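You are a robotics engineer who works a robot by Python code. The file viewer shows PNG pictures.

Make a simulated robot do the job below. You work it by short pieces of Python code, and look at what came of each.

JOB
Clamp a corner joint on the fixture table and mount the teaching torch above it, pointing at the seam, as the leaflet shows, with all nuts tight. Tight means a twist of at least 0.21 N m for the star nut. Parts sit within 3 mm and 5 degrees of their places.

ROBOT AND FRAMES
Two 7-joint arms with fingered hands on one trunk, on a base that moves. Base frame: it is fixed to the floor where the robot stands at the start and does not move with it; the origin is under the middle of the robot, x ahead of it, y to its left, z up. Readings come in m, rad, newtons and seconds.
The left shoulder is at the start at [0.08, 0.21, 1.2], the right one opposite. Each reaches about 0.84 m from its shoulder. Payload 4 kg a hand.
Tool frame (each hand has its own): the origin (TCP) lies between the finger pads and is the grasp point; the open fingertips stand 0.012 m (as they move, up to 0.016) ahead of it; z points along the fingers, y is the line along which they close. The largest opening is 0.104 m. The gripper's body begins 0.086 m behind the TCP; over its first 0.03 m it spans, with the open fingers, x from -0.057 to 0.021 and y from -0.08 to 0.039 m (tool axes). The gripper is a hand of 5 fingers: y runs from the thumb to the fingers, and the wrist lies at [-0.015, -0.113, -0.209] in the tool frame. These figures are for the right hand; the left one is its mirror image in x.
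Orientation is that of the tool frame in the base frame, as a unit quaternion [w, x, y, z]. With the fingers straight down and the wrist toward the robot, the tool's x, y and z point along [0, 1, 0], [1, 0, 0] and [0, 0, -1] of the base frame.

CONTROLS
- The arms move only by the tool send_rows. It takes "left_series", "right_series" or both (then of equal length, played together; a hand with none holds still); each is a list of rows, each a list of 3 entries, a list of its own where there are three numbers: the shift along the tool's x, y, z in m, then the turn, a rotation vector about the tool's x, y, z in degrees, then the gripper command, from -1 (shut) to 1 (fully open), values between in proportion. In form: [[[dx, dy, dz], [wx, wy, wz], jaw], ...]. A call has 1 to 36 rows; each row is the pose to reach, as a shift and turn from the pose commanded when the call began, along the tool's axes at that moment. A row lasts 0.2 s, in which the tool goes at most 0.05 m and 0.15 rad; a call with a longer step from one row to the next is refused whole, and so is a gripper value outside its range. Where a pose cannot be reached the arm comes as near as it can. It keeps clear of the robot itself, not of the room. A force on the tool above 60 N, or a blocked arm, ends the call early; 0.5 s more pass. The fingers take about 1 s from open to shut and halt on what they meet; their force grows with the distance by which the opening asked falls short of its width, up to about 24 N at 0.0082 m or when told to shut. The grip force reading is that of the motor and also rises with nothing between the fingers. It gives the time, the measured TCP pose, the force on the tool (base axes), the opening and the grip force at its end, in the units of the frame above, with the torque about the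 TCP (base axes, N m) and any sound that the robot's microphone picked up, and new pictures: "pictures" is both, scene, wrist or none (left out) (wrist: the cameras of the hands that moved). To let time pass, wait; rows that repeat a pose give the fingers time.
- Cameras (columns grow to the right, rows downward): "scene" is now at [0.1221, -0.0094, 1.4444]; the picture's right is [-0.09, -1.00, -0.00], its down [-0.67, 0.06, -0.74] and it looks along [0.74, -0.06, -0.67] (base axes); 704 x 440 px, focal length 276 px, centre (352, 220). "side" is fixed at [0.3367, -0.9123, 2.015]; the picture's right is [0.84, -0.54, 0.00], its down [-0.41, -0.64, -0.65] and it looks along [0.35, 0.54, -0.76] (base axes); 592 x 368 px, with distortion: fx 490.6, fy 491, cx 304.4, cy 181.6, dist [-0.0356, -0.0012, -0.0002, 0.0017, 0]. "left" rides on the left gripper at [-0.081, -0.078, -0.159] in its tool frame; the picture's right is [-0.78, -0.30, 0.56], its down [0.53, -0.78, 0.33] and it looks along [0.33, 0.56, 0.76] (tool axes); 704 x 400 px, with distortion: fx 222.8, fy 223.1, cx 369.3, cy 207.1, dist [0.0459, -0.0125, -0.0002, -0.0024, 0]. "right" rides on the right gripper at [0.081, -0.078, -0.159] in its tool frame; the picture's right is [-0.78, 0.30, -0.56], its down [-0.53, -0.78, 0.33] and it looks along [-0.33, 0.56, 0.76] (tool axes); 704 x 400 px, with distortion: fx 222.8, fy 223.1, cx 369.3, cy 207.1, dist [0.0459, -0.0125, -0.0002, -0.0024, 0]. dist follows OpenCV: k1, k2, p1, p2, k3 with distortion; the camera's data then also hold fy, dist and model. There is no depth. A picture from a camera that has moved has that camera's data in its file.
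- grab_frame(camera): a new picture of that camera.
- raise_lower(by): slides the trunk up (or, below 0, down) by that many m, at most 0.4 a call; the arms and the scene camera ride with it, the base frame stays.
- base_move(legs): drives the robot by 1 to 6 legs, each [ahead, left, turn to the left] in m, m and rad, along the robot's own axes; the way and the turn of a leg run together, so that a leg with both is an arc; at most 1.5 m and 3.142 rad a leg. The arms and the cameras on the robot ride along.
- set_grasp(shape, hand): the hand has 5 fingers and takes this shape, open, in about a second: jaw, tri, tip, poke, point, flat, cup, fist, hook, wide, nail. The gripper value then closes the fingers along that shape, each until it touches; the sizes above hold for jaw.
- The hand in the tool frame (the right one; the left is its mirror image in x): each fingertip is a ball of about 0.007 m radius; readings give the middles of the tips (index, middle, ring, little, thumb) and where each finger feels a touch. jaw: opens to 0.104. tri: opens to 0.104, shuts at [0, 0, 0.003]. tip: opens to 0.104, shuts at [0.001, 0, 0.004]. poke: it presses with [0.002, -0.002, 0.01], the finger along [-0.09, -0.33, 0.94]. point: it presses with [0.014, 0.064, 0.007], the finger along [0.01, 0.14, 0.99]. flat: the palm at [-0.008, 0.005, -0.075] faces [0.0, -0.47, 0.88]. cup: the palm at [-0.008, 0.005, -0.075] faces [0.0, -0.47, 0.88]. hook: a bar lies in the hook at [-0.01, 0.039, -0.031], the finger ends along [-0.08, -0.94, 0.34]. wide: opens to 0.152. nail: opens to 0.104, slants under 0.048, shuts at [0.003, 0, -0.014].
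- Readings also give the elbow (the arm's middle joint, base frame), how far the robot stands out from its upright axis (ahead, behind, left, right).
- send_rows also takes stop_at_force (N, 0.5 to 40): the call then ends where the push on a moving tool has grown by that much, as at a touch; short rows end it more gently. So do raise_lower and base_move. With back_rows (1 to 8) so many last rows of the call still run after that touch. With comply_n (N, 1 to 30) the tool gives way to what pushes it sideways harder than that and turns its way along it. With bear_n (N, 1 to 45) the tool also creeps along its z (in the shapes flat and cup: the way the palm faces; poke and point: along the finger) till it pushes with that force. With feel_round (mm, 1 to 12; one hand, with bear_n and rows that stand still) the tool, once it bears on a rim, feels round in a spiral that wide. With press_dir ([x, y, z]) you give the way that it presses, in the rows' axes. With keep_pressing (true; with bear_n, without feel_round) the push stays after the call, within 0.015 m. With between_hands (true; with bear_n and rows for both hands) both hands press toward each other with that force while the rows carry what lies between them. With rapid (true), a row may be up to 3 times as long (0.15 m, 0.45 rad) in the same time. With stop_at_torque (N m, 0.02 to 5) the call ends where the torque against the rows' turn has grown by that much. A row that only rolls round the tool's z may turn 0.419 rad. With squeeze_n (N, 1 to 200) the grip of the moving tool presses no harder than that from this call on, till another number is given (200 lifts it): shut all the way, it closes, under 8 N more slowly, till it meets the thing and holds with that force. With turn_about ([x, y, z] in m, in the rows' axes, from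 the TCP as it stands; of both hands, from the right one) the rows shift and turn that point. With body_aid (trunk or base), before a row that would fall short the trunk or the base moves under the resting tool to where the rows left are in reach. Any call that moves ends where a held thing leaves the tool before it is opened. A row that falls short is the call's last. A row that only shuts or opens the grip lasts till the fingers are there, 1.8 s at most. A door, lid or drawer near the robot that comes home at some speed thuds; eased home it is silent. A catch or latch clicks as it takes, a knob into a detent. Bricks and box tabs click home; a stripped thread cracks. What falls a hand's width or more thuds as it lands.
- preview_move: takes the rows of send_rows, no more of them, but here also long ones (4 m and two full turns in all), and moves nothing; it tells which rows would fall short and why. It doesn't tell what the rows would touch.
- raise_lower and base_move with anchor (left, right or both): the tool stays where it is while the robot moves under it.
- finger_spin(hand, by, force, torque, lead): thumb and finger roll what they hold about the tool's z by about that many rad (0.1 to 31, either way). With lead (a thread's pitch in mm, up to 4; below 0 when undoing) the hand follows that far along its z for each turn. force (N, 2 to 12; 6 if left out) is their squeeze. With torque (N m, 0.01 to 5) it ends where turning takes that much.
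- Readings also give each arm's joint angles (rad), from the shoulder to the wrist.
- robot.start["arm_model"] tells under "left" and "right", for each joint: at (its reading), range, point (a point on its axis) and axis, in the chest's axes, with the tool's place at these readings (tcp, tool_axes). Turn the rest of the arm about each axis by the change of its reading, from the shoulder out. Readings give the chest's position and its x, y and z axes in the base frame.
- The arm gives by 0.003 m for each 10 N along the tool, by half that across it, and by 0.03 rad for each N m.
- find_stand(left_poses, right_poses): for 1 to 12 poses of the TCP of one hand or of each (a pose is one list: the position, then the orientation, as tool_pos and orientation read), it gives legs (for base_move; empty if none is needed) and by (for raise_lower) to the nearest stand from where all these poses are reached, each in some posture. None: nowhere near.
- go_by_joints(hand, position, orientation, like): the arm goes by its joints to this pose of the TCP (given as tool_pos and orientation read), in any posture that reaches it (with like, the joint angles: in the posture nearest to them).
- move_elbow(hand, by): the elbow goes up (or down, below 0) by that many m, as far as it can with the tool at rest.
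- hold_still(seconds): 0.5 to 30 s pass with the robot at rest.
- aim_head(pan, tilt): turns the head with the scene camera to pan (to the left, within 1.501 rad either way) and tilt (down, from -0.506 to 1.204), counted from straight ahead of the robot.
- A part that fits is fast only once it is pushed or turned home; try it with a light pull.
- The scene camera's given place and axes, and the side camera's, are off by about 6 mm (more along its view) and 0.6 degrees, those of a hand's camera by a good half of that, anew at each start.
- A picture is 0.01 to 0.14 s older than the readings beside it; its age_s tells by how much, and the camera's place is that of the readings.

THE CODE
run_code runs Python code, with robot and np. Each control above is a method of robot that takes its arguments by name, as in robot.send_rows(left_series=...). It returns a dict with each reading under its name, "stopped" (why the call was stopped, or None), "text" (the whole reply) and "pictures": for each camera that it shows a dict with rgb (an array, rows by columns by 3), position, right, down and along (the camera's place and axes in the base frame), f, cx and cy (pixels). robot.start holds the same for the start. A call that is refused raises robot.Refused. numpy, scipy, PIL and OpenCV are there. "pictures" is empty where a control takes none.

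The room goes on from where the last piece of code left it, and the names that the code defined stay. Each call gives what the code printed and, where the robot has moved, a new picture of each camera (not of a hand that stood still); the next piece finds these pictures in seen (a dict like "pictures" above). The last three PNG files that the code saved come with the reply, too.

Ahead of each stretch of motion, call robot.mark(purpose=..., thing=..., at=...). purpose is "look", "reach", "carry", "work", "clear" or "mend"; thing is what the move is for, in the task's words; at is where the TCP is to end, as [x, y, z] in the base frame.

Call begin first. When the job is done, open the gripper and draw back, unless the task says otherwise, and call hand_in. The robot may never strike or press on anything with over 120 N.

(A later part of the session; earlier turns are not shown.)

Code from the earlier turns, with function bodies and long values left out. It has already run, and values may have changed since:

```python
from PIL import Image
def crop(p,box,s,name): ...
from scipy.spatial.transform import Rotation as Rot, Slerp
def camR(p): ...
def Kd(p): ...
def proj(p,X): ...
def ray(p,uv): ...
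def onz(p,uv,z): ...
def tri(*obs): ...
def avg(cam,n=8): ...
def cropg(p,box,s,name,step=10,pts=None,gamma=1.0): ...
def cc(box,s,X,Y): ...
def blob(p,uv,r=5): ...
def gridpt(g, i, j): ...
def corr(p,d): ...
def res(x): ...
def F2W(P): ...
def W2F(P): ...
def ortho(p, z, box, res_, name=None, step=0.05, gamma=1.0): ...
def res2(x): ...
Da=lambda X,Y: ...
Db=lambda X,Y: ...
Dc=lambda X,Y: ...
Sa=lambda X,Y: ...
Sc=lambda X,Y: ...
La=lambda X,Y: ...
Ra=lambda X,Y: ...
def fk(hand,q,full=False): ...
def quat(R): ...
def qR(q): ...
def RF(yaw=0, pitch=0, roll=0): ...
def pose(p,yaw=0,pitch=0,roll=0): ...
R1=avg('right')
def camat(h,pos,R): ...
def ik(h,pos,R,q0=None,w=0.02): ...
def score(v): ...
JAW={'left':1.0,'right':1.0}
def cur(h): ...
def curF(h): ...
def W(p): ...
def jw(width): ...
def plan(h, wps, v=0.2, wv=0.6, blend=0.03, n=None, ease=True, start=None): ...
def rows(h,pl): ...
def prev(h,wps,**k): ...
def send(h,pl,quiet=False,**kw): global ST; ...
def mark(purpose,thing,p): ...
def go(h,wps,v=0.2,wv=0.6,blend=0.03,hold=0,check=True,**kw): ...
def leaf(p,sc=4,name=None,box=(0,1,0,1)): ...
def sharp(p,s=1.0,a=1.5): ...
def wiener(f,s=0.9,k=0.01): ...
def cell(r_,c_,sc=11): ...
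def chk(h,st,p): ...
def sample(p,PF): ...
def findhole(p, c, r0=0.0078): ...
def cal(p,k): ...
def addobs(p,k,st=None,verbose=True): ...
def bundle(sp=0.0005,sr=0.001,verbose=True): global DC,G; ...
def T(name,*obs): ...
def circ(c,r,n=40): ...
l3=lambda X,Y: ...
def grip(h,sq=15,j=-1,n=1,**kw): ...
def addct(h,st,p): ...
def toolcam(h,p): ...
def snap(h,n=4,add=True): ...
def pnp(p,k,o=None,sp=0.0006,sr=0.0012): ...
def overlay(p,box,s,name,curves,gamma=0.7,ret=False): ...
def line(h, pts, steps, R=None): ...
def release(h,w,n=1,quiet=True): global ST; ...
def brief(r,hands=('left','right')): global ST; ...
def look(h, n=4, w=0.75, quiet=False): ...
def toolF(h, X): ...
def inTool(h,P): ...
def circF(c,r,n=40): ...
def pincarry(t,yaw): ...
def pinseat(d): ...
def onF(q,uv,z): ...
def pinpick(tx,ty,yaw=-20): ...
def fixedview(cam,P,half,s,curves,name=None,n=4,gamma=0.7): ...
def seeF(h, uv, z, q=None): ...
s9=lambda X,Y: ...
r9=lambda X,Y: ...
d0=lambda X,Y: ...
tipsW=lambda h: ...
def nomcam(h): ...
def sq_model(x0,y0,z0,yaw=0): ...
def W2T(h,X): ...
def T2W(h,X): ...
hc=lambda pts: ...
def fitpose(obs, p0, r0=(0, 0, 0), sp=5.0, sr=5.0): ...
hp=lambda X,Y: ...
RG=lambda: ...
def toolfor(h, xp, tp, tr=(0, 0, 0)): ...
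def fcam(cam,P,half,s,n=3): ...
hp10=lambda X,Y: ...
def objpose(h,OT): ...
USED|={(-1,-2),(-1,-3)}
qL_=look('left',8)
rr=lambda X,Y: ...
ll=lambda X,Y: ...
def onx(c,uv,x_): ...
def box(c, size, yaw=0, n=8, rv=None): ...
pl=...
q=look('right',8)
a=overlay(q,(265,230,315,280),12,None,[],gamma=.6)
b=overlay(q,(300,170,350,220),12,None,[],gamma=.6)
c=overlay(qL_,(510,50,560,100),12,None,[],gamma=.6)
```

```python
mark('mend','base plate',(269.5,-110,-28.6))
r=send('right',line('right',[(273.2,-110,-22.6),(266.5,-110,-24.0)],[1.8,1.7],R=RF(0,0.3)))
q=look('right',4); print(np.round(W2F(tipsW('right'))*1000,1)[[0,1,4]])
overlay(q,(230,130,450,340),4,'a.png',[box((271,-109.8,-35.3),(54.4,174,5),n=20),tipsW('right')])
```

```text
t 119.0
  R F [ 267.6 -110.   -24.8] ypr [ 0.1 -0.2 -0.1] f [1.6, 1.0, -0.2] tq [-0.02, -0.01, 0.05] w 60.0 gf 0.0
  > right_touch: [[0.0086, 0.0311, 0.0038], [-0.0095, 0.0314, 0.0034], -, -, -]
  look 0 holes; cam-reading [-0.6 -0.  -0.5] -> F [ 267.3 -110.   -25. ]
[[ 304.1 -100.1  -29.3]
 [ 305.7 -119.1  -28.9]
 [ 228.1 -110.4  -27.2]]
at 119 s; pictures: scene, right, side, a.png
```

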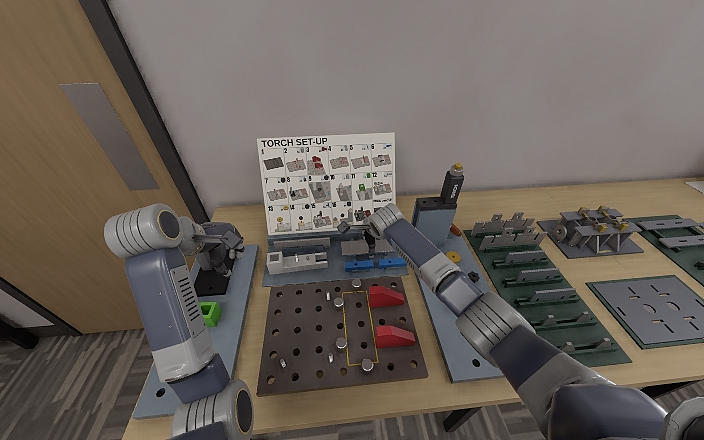

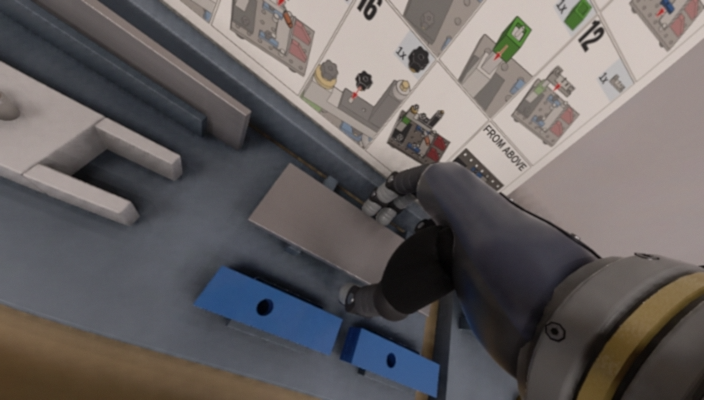

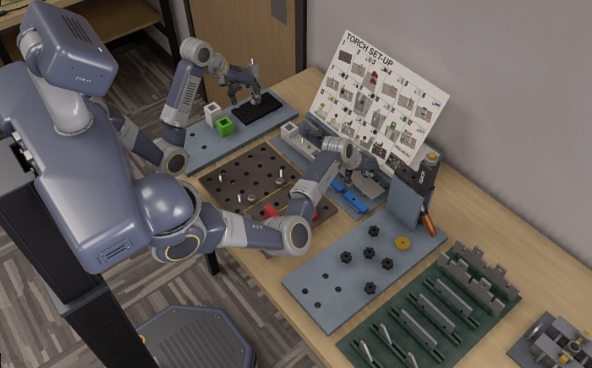

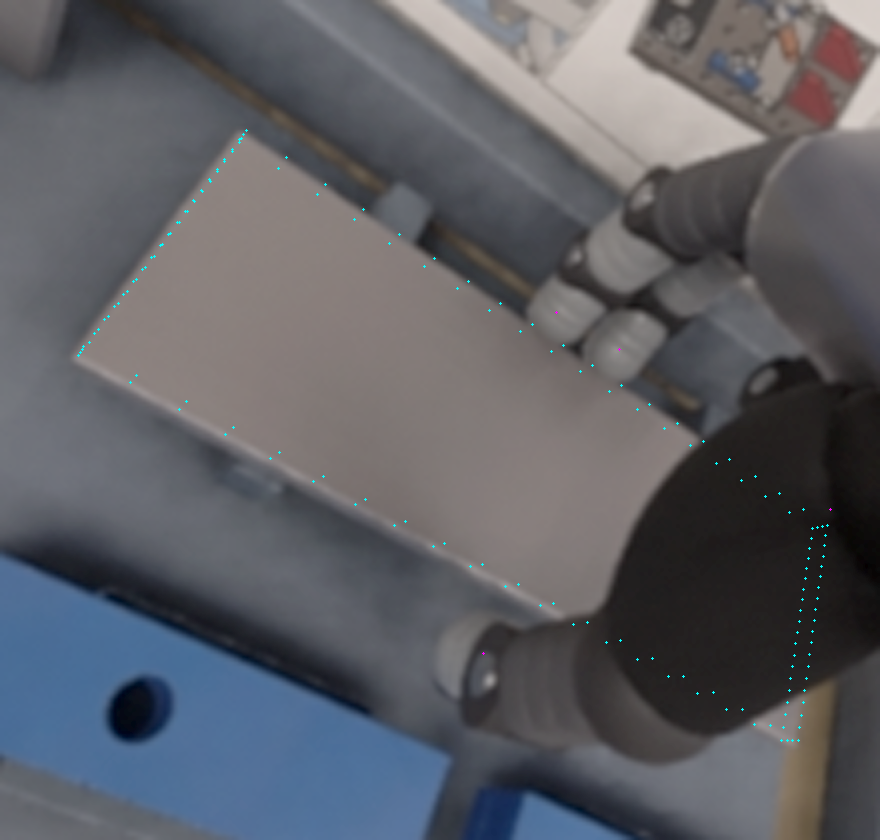

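```python
mark('reach','base plate',(269.5,-110,-28))
r=send('right',line('right',[(269.3,-110,-28.3)],[2],R=RF(0,0.3)))
if curF('right')[2]<-26.5:
    r=grip('right',22)
    q=look('right',4); BP0=curF('right')
    overlay(q,(230,130,450,340),4,'a.png',[box((270.5,-109.8,-35.3),(54.4,174,5),n=20),tipsW('right')])
```

```text
t 120.0
  R F [ 269.  -109.2  -29. ] ypr [-0.3  0.2 -0.1] f [-1.0, 0.8, 0.0] tq [0.03, -0.02, -0.02] w 59.6 gf 0.0
  > right_touch: [-, [-0.0081, 0.0568, -0.0067], -, -, -]
t 121.0
  R F [ 269.4 -109.3  -29.2] ypr [-0.3  0.4 -0.1] f [-0.4, -0.4, 0.5] tq [0.01, 0.01, 0.02] w 47.9 gf 21.4
  > right_touch: [[0.0087, 0.0279, 0.0045], [-0.01, 0.0283, 0.0039], -, -, [-0.0002, -0.0279, 0.0031]]
  tips [[8.7, 31.5, 4.3], [-9.1, 33.7, 4.5], [0.6, -33.1, 2.8]]
  look 0 holes; cam-reading [-1.1 -0.1  1.1] -> F [ 268.9 -109.3  -28.6]
at 121 s; pictures: scene, right, side, a.png
```

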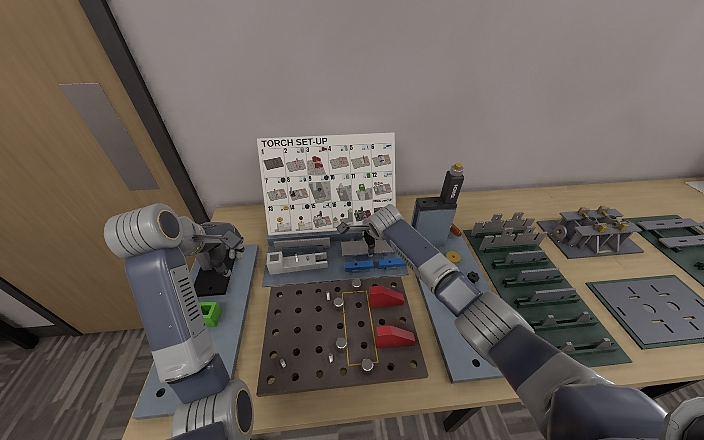

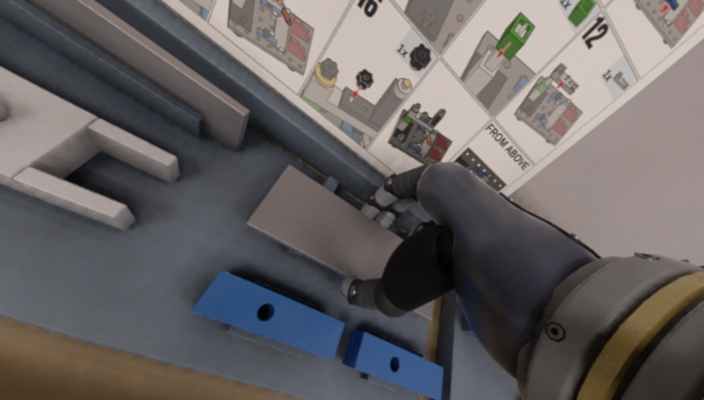

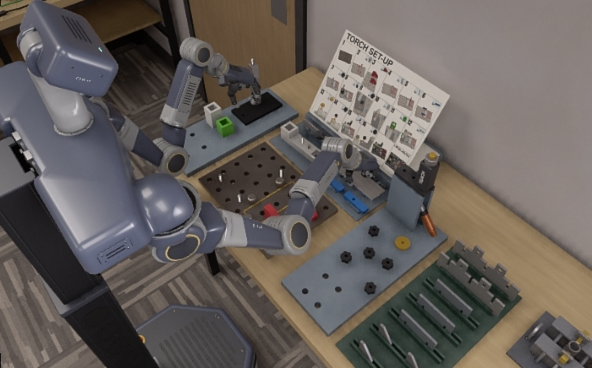

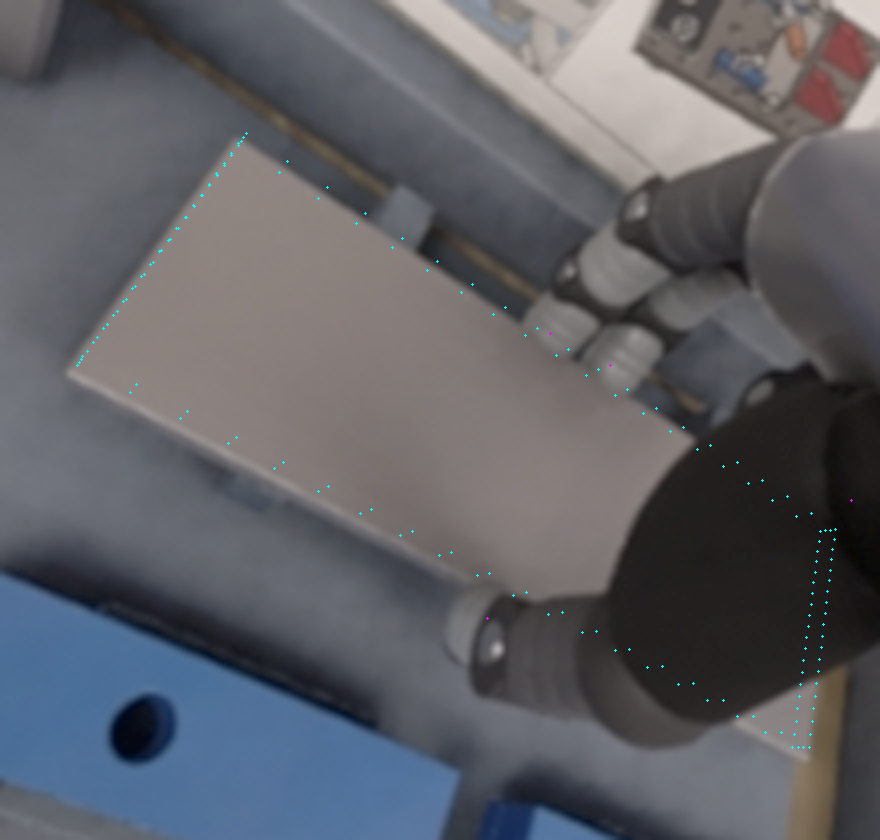

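```python
OT=(W2T('right',W((268.3,-109.8,-35.3))),cur('right')[1].T@RG())
def objpose(h,OT):
    return np.r_[W2F(T2W(h,OT[0]))*1000,Rot.from_matrix(RG().T@cur(h)[1]@OT[1]).as_rotvec(degrees=True)]
p0=curF('right'); mark('carry','base plate',(0,-40,7))
r=go('right',[(p0+[-1,0,22],None)],v=0.06)
r=go('right',[((255,-105,70),RF(0)),((190,-85,110),RF(20)),((30,-40,110),RF(85)),((0,-39,90),RF(90)),((0,-39.5,35),RF(90))],v=0.16,wv=0.55,blend=0.02)
q=look('right',6); xo=objpose('right',OT); print(xo)
m=box(xo[:3],(54.4,174,5),n=20,rv=xo[3:])
overlay(q,(230,130,450,340),5,'a.png',[m])
a=fixedview('scene',xo[:3],(40,50),7,[m]); b=fixedview('side',xo[:3],(50,50),7,[m]); Image.fromarray(np.hstack([a,b])).save('b.png')
```

```text
t 122.8
  R F [ 267.5 -109.    -5.6] ypr [-0.3  0.2 -0.1] f [0.8, -0.8, -5.0] tq [-0.03, 0.03, 0.02] w 45.9 gf 22.2
  > right_touch: [[0.0083, 0.0289, 0.0038], [-0.0092, 0.0285, 0.004], -, -, [0.0004, -0.0277, 0.002]]
t 127.4
  R F [ -0.9 -42.2  35.1] ypr [90.2  0.   0.1] f [-0.4, -0.2, -4.0] tq [0.01, 0.04, 0.02] w 45.8 gf 21.6
  > right_touch: [[0.0096, 0.0284, 0.0041], [-0.0093, 0.028, 0.0042], -, -, [0.0002, -0.0285, 0.0029]]
  look 13 holes; cam-reading [-0.   1.  -0.6] -> F [ -0.9 -41.4  34.6]
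[ -0.3749 -42.0361  27.953    0.1731   0.3704  90.4159]
at 127 s; pictures: scene, right, side, a.png, b.png
```

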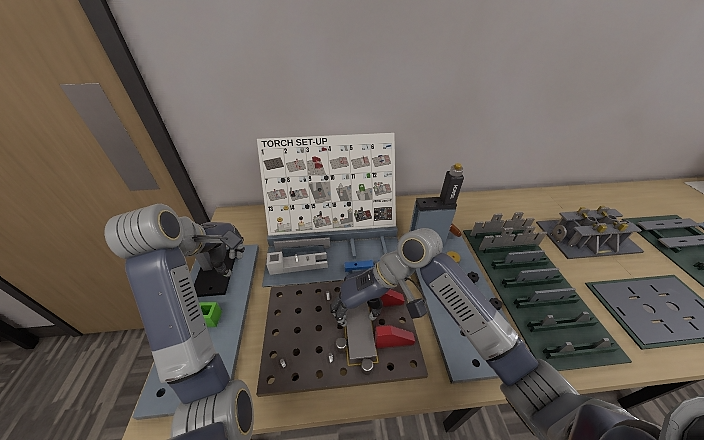

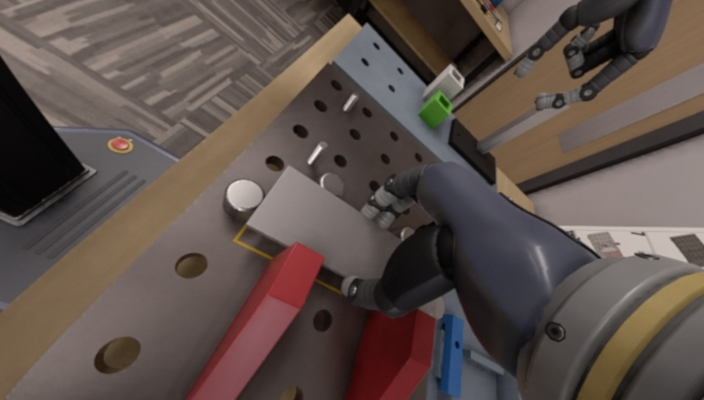

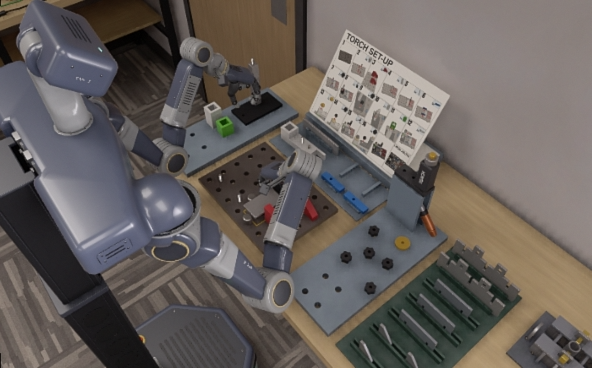

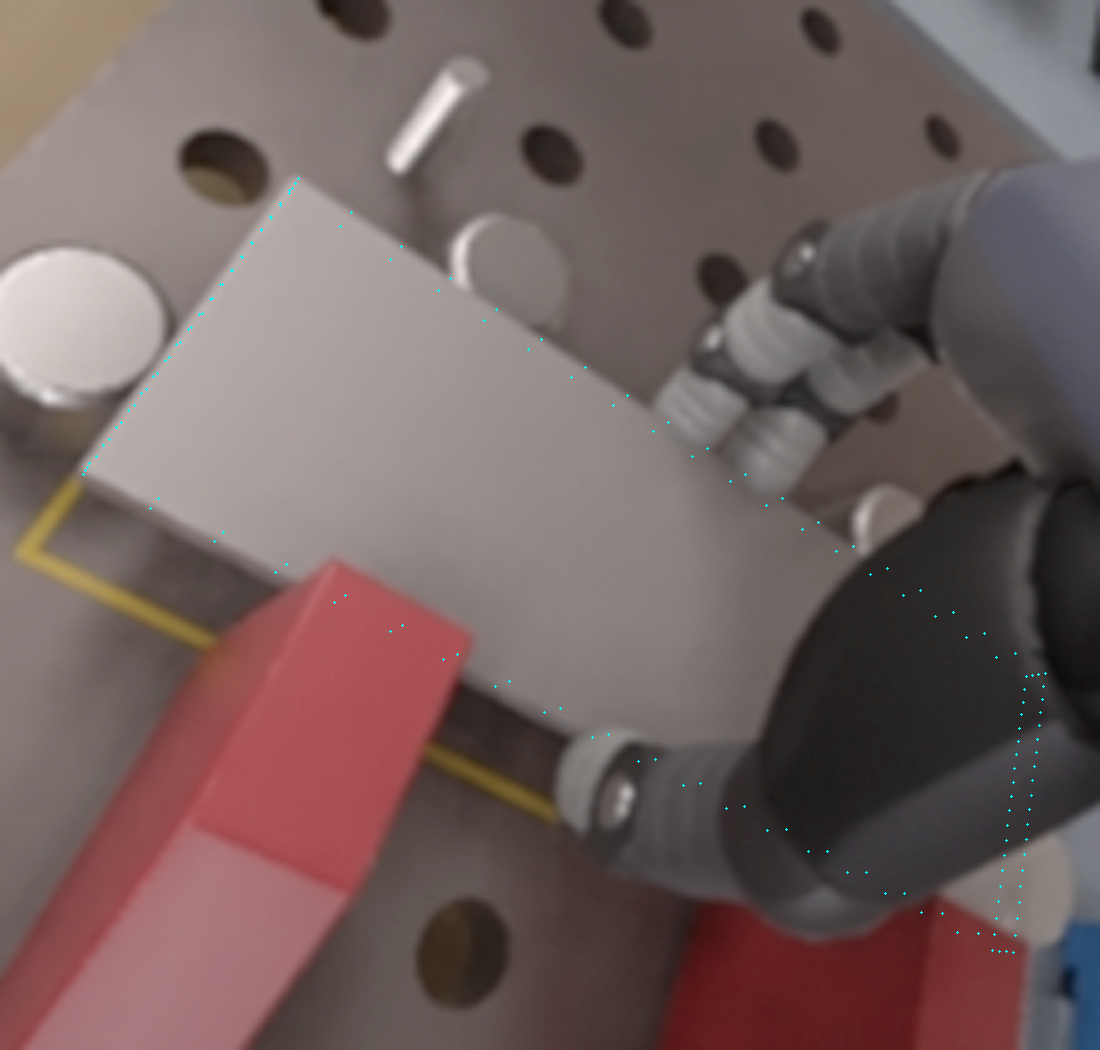

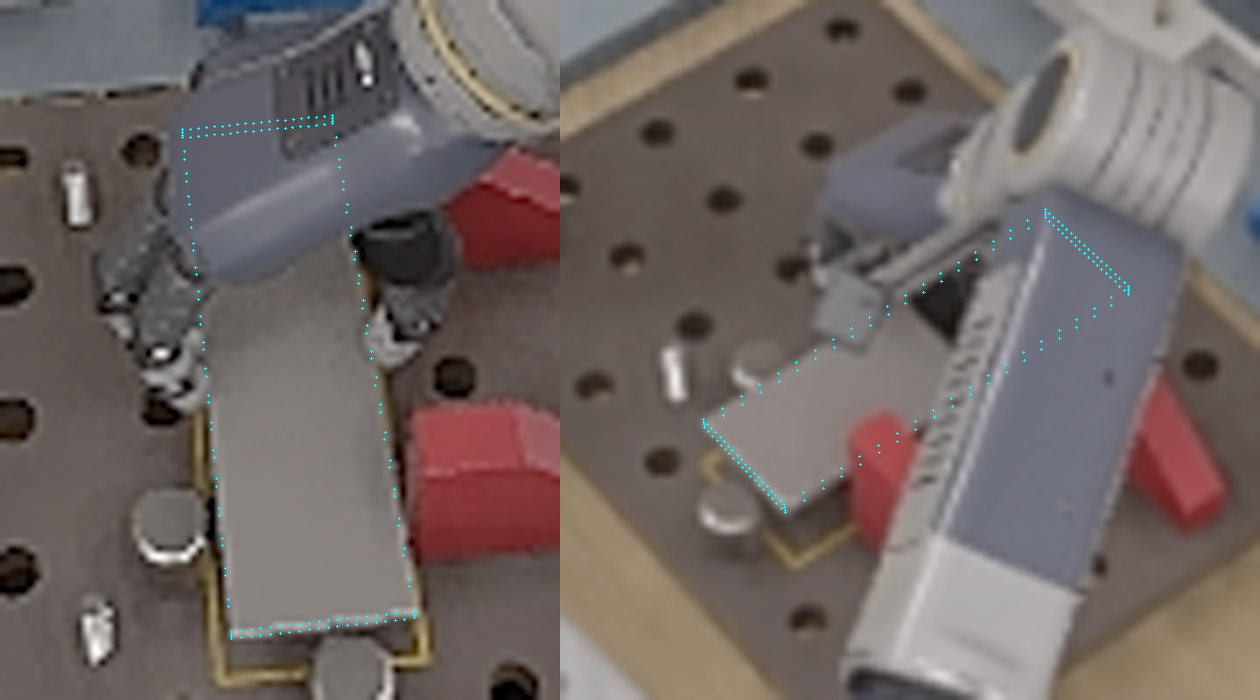

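```python
xo[0]-=0.5
p,R_=toolfor('right',xo,(0.2,-40.8,0),(0,0,90)); print(p)
r=send('right',line('right',[p+[0,0,24],p+[0,0,18],p+[0,0,7],p+[0,0,3]],[2,2,4,1.5],R=R_),stop_at_force=4)
q=look('right',4); xo=objpose('right',OT); print(xo)
m=box(xo[:3],(54.4,174,5),n=20,rv=xo[3:])
a=overlay(q,(230,130,450,340),3,None,[m])
b=fixedview('scene',xo[:3],(40,45),7,[m]); Image.fromarray(np.hstack([a,b])).save('b.png')
```

```text
[  0.1877 -40.2173   6.664 ]
t 130.5 STOP: stopped in row 12 (right hand): the force on the tool changed by as much as was asked; the commanded pose now 
  R F [  0.3 -40.2  14.1] ypr [90.   0.1 -0.2] f [0.0, -0.8, -3.9] tq [0.02, 0.01, 0.01] w 45.8 gf 21.8
  > right_touch: [[0.0083, 0.0273, 0.0043], [-0.0095, 0.0281, 0.0041], -, -, [-0.0003, -0.0276, 0.0026]]
  look 11 holes; cam-reading [-0.   0.8 -1.7] -> F [  0.4 -39.6  12.8]
[  0.906  -40.1995   6.1807  -0.1962   0.0726  90.351 ]
at 130 s; pictures: scene, right, side, b.png
```

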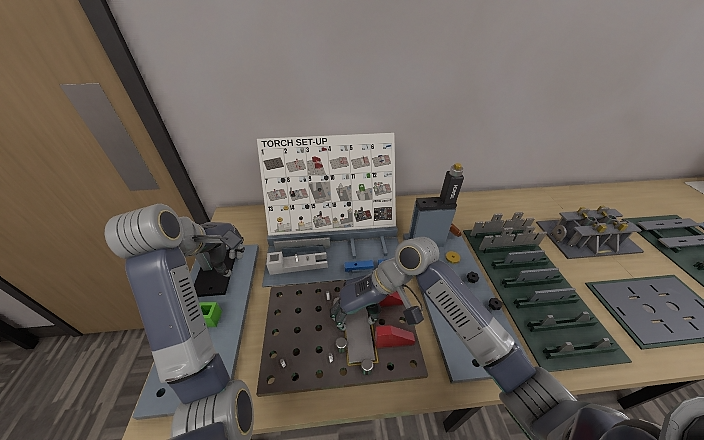

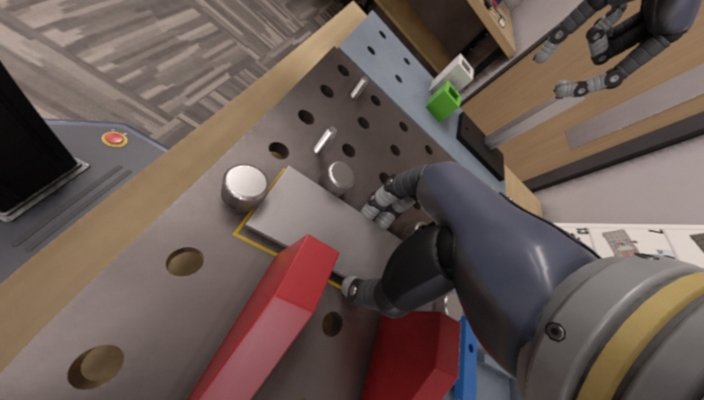

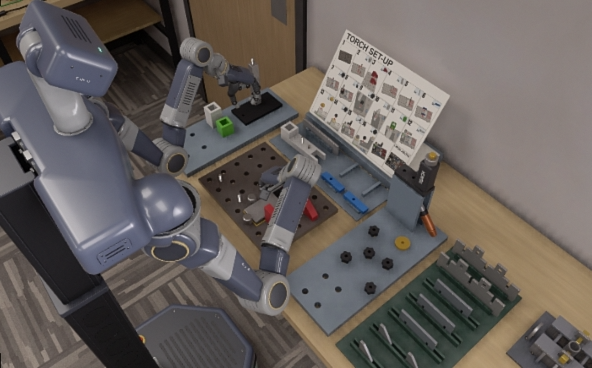

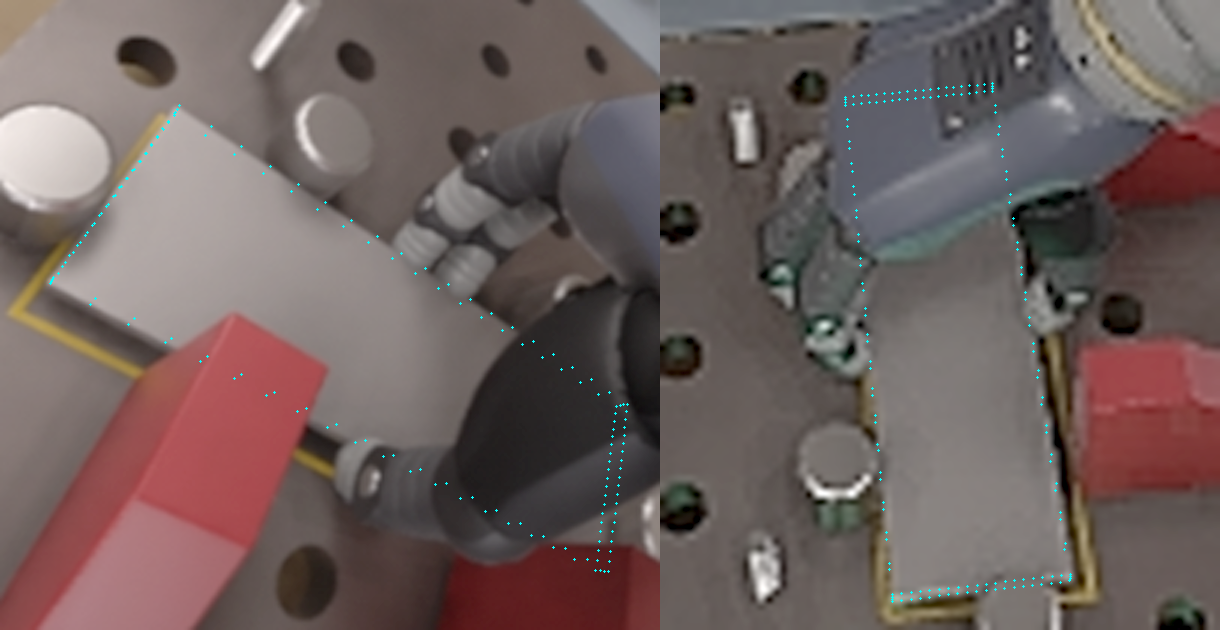

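```python
p0=curF('right'); mark('clear','base plate',p0)
R0_=cur('right')[1]; pe=W(p0+[-0.4,0.3,-1.2])
r=send('right',[(pe,R0_,-1),(pe,R0_,jw(46)),(pe,R0_,jw(50)),(pe,R0_,jw(54)),(pe,R0_,jw(58)),(pe,R0_,jw(60))])
q=look('right',4)
m=box((0,-39.5,0),(54.4,174,5),n=20,yaw=90)
overlay(q,(220,130,450,340),5,'a.png',[m])
b=fixedview('scene',(0,-40,0),(40,45),9,[m],'b.png')
```

```text
t 132.1
  R F [ -0.2 -38.5  12.3] ypr [90.   0.2 -0.4] f [-0.5, 0.6, 2.6] tq [0.12, -0.01, 0.02] w 62.2 gf 7.1
  > right_touch: [-, [-0.0108, 0.0403, 0.0119], -, -, -]
  look 11 holes; cam-reading [-0.3 -0.2 -0.1] -> F [ -0.4 -38.6  12.2]
at 132 s; pictures: scene, right, side, a.png, b.png
```

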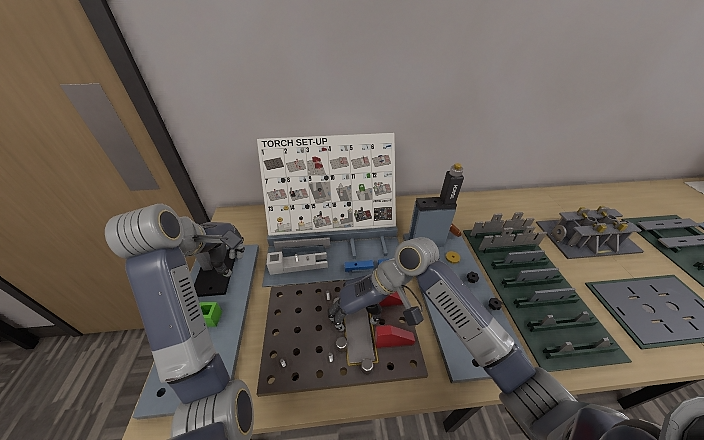

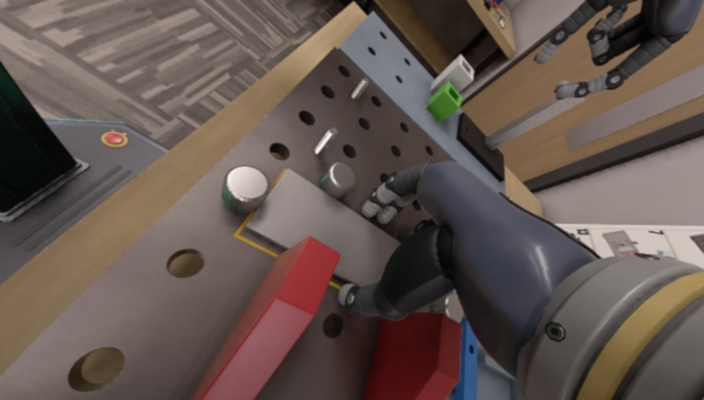

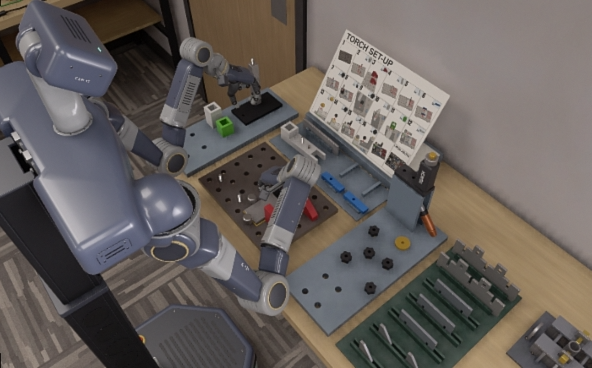

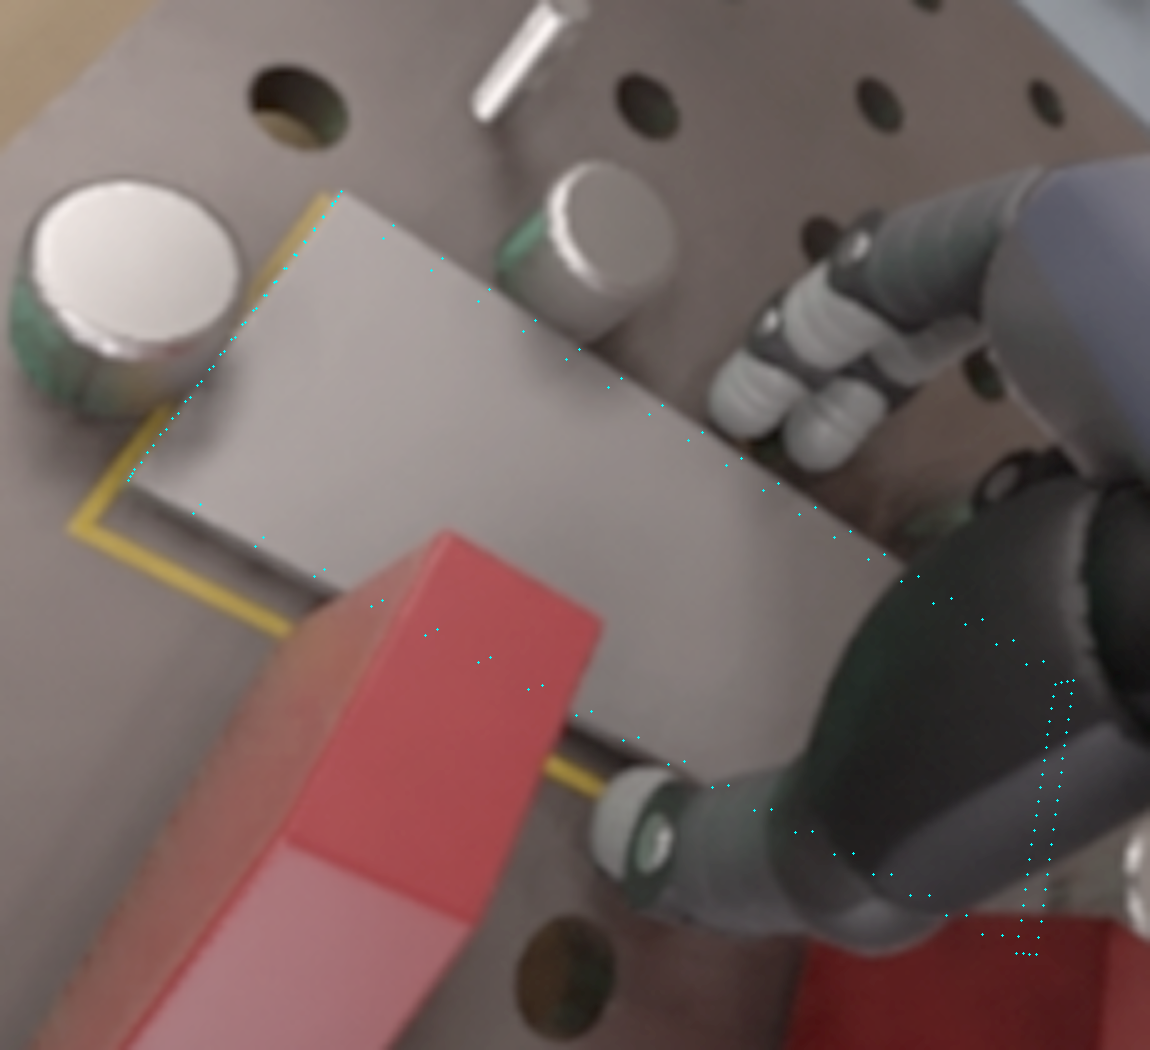

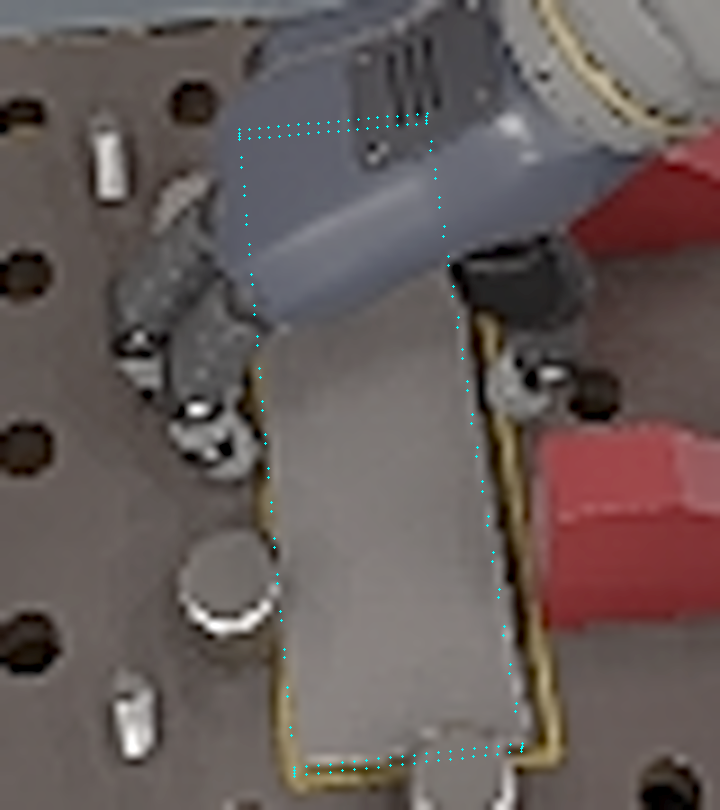

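```python
USED|={(-1,-1),(0,-1),(1,-1)}
def go2(wl,wr,v=0.2,wv=0.6,blend=0.03,**kw):
    pls={'left':plan('left',wl,v,wv,blend),'right':plan('right',wr,v,wv,blend)}
    n=max(len(p) for p in pls.values()); assert n<=36
    for h in pls: pls[h]+= [pls[h][-1]]*(n-len(pls[h]))
    a={h+'_series':rows(h,p) for h,p in pls.items()}
    t=robot.preview_move(**a)['text']
    if 'short' in t or 'not ' in t.split('\n')[0]: raise RuntimeError(t)
    r=robot.send_rows(**a,**kw)
    for h in pls: JAW[h]=pls[h][-1][2]
    brief(r); return r
p0=curF('right')
mark('reach','upright plate',(295.5,99,-12))
r=go2([((200,150,110),RF(-5),jw(24)),((280,99,70),RF(0),jw(16)),((293,99,20),RF(0),jw(16))],
      [(p0+[0,0,95],None),((60,-160,140),RF(45),jw(44)),((130,-215,130),RF(0),jw(40))],blend=0.025,wv=0.62)
q=look('left',6); qR_=look('right',6)
m=box((295.7,98.5,-46),(5,174,38),n=20)
overlay(q,(280,130,620,360),4,'a.png',[m,tipsW('left')])
m2=box((0,-39.7,0),(55,174,5),n=20,yaw=90)
b=fixedview('scene',(0,-40,0),(40,45),9,[m2],'b.png')
```

```text
t 133.1 STOP: stopped in row 3 (right hand): the held thing left the tool; the commanded pose is now the measured one
  L F [112.  221.5 136.8] ypr [-9.2 -0.1  0.2] f [-0.5, 0.3, -0.1] tq [-0.04, 0.01, -0.01] w 23.6 gf 13.0
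  R F [  0.3 -39.5  29.8] ypr [89.8  0.2 -0.1] f [0.4, 0.2, -0.1] tq [0.02, -0.03, 0.01] w 58.8 gf 0.1
  look 7 holes; cam-reading [ 0.5 -1.1  1.3] -> F [112.3 220.6 137.8]
  look 11 holes; cam-reading [-0.9  1.4 -1. ] -> F [ -0.3 -38.4  29. ]
at 133 s; pictures: scene, right, left, side, a.png, b.png
```

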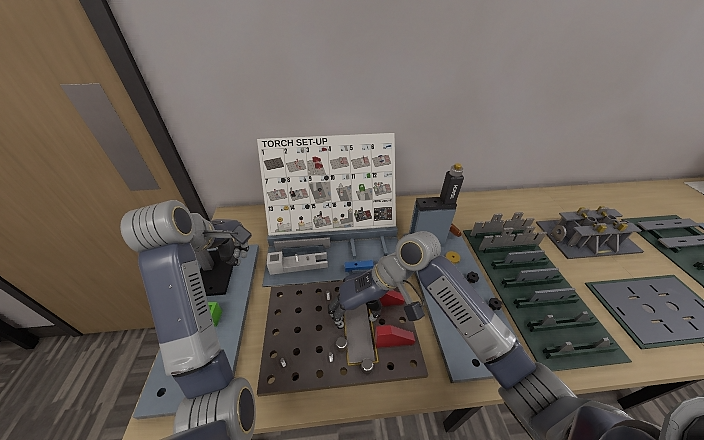

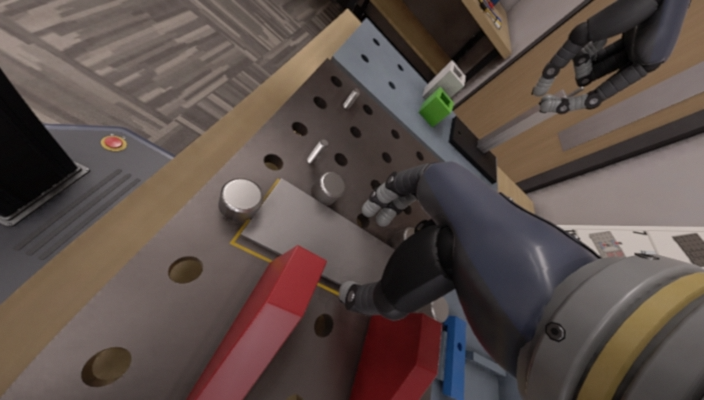

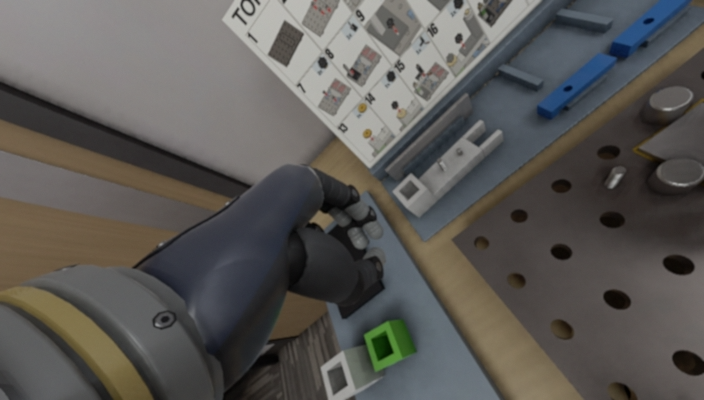

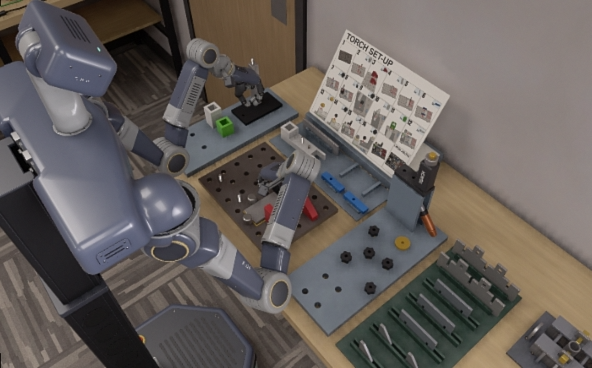

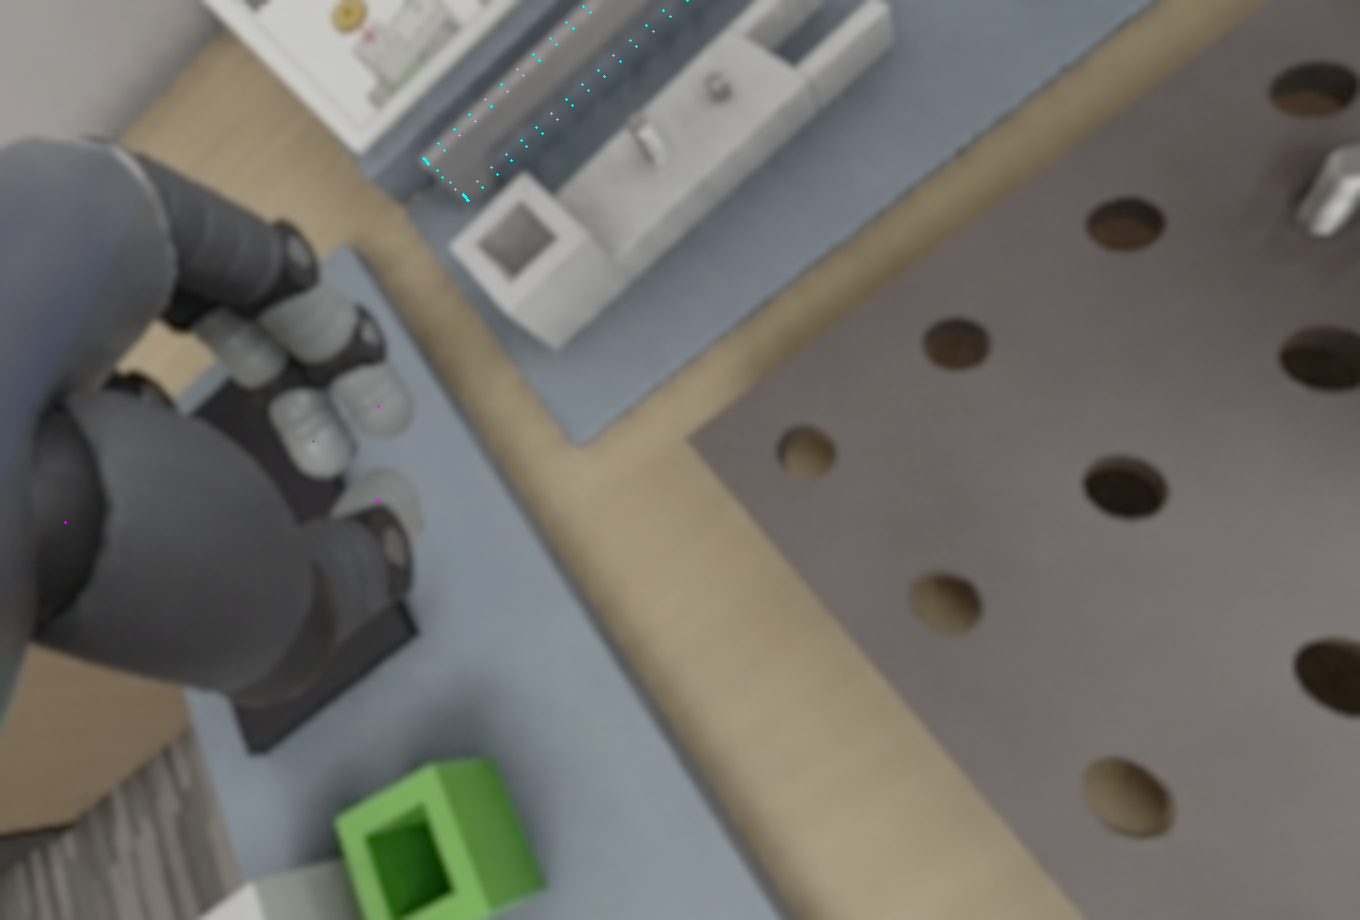

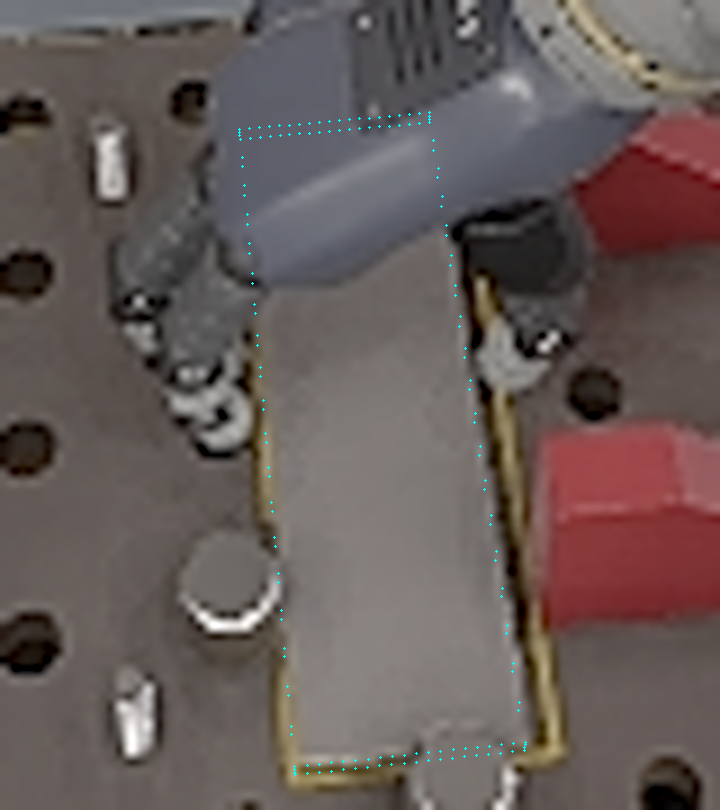

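```python
JAW['left']=jw(24); JAW['right']=jw(58)
p0=curF('right')
r=go2([((200,150,110),RF(-5),jw(20)),((280,99,70),RF(0),jw(16)),((293,99,20),RF(0),jw(16))],
      [(p0+[0,0,80],None),((60,-160,140),RF(45),jw(44)),((130,-215,130),RF(0),jw(40))],blend=0.025,wv=0.62)
q=look('left',6); qR_=look('right',6)
m=box((295.7,98.5,-46),(5,174,38),n=20)
overlay(q,(280,130,520,340),5,'a.png',[m,tipsW('left')])
b=fixedview('scene',(0,-40,0),(40,45),9,[m2],'b.png')
```

```text
t 136.9
  L F [292.1  98.1  19.8] ypr [-0.  -0.2  0.3] f [-0.7, 1.0, 0.5] tq [0.0, -0.05, 0.01] w 16.6 gf 0.1
  R F [ 130.7 -216.8  128.6] ypr [-0.1  0.1  0.1] f [-0.2, 0.1, -0.1] tq [-0.01, -0.04, -0.02] w 40.3 gf 0.0
  look 0 holes; cam-reading [-0.3 -0.1 -1. ] -> F [292.   98.   19.3]
  look 3 holes; cam-reading [-0.1 -0.3  0.8] -> F [ 130.6 -217.   129.2]
at 137 s; pictures: scene, right, left, side, a.png, b.png
```

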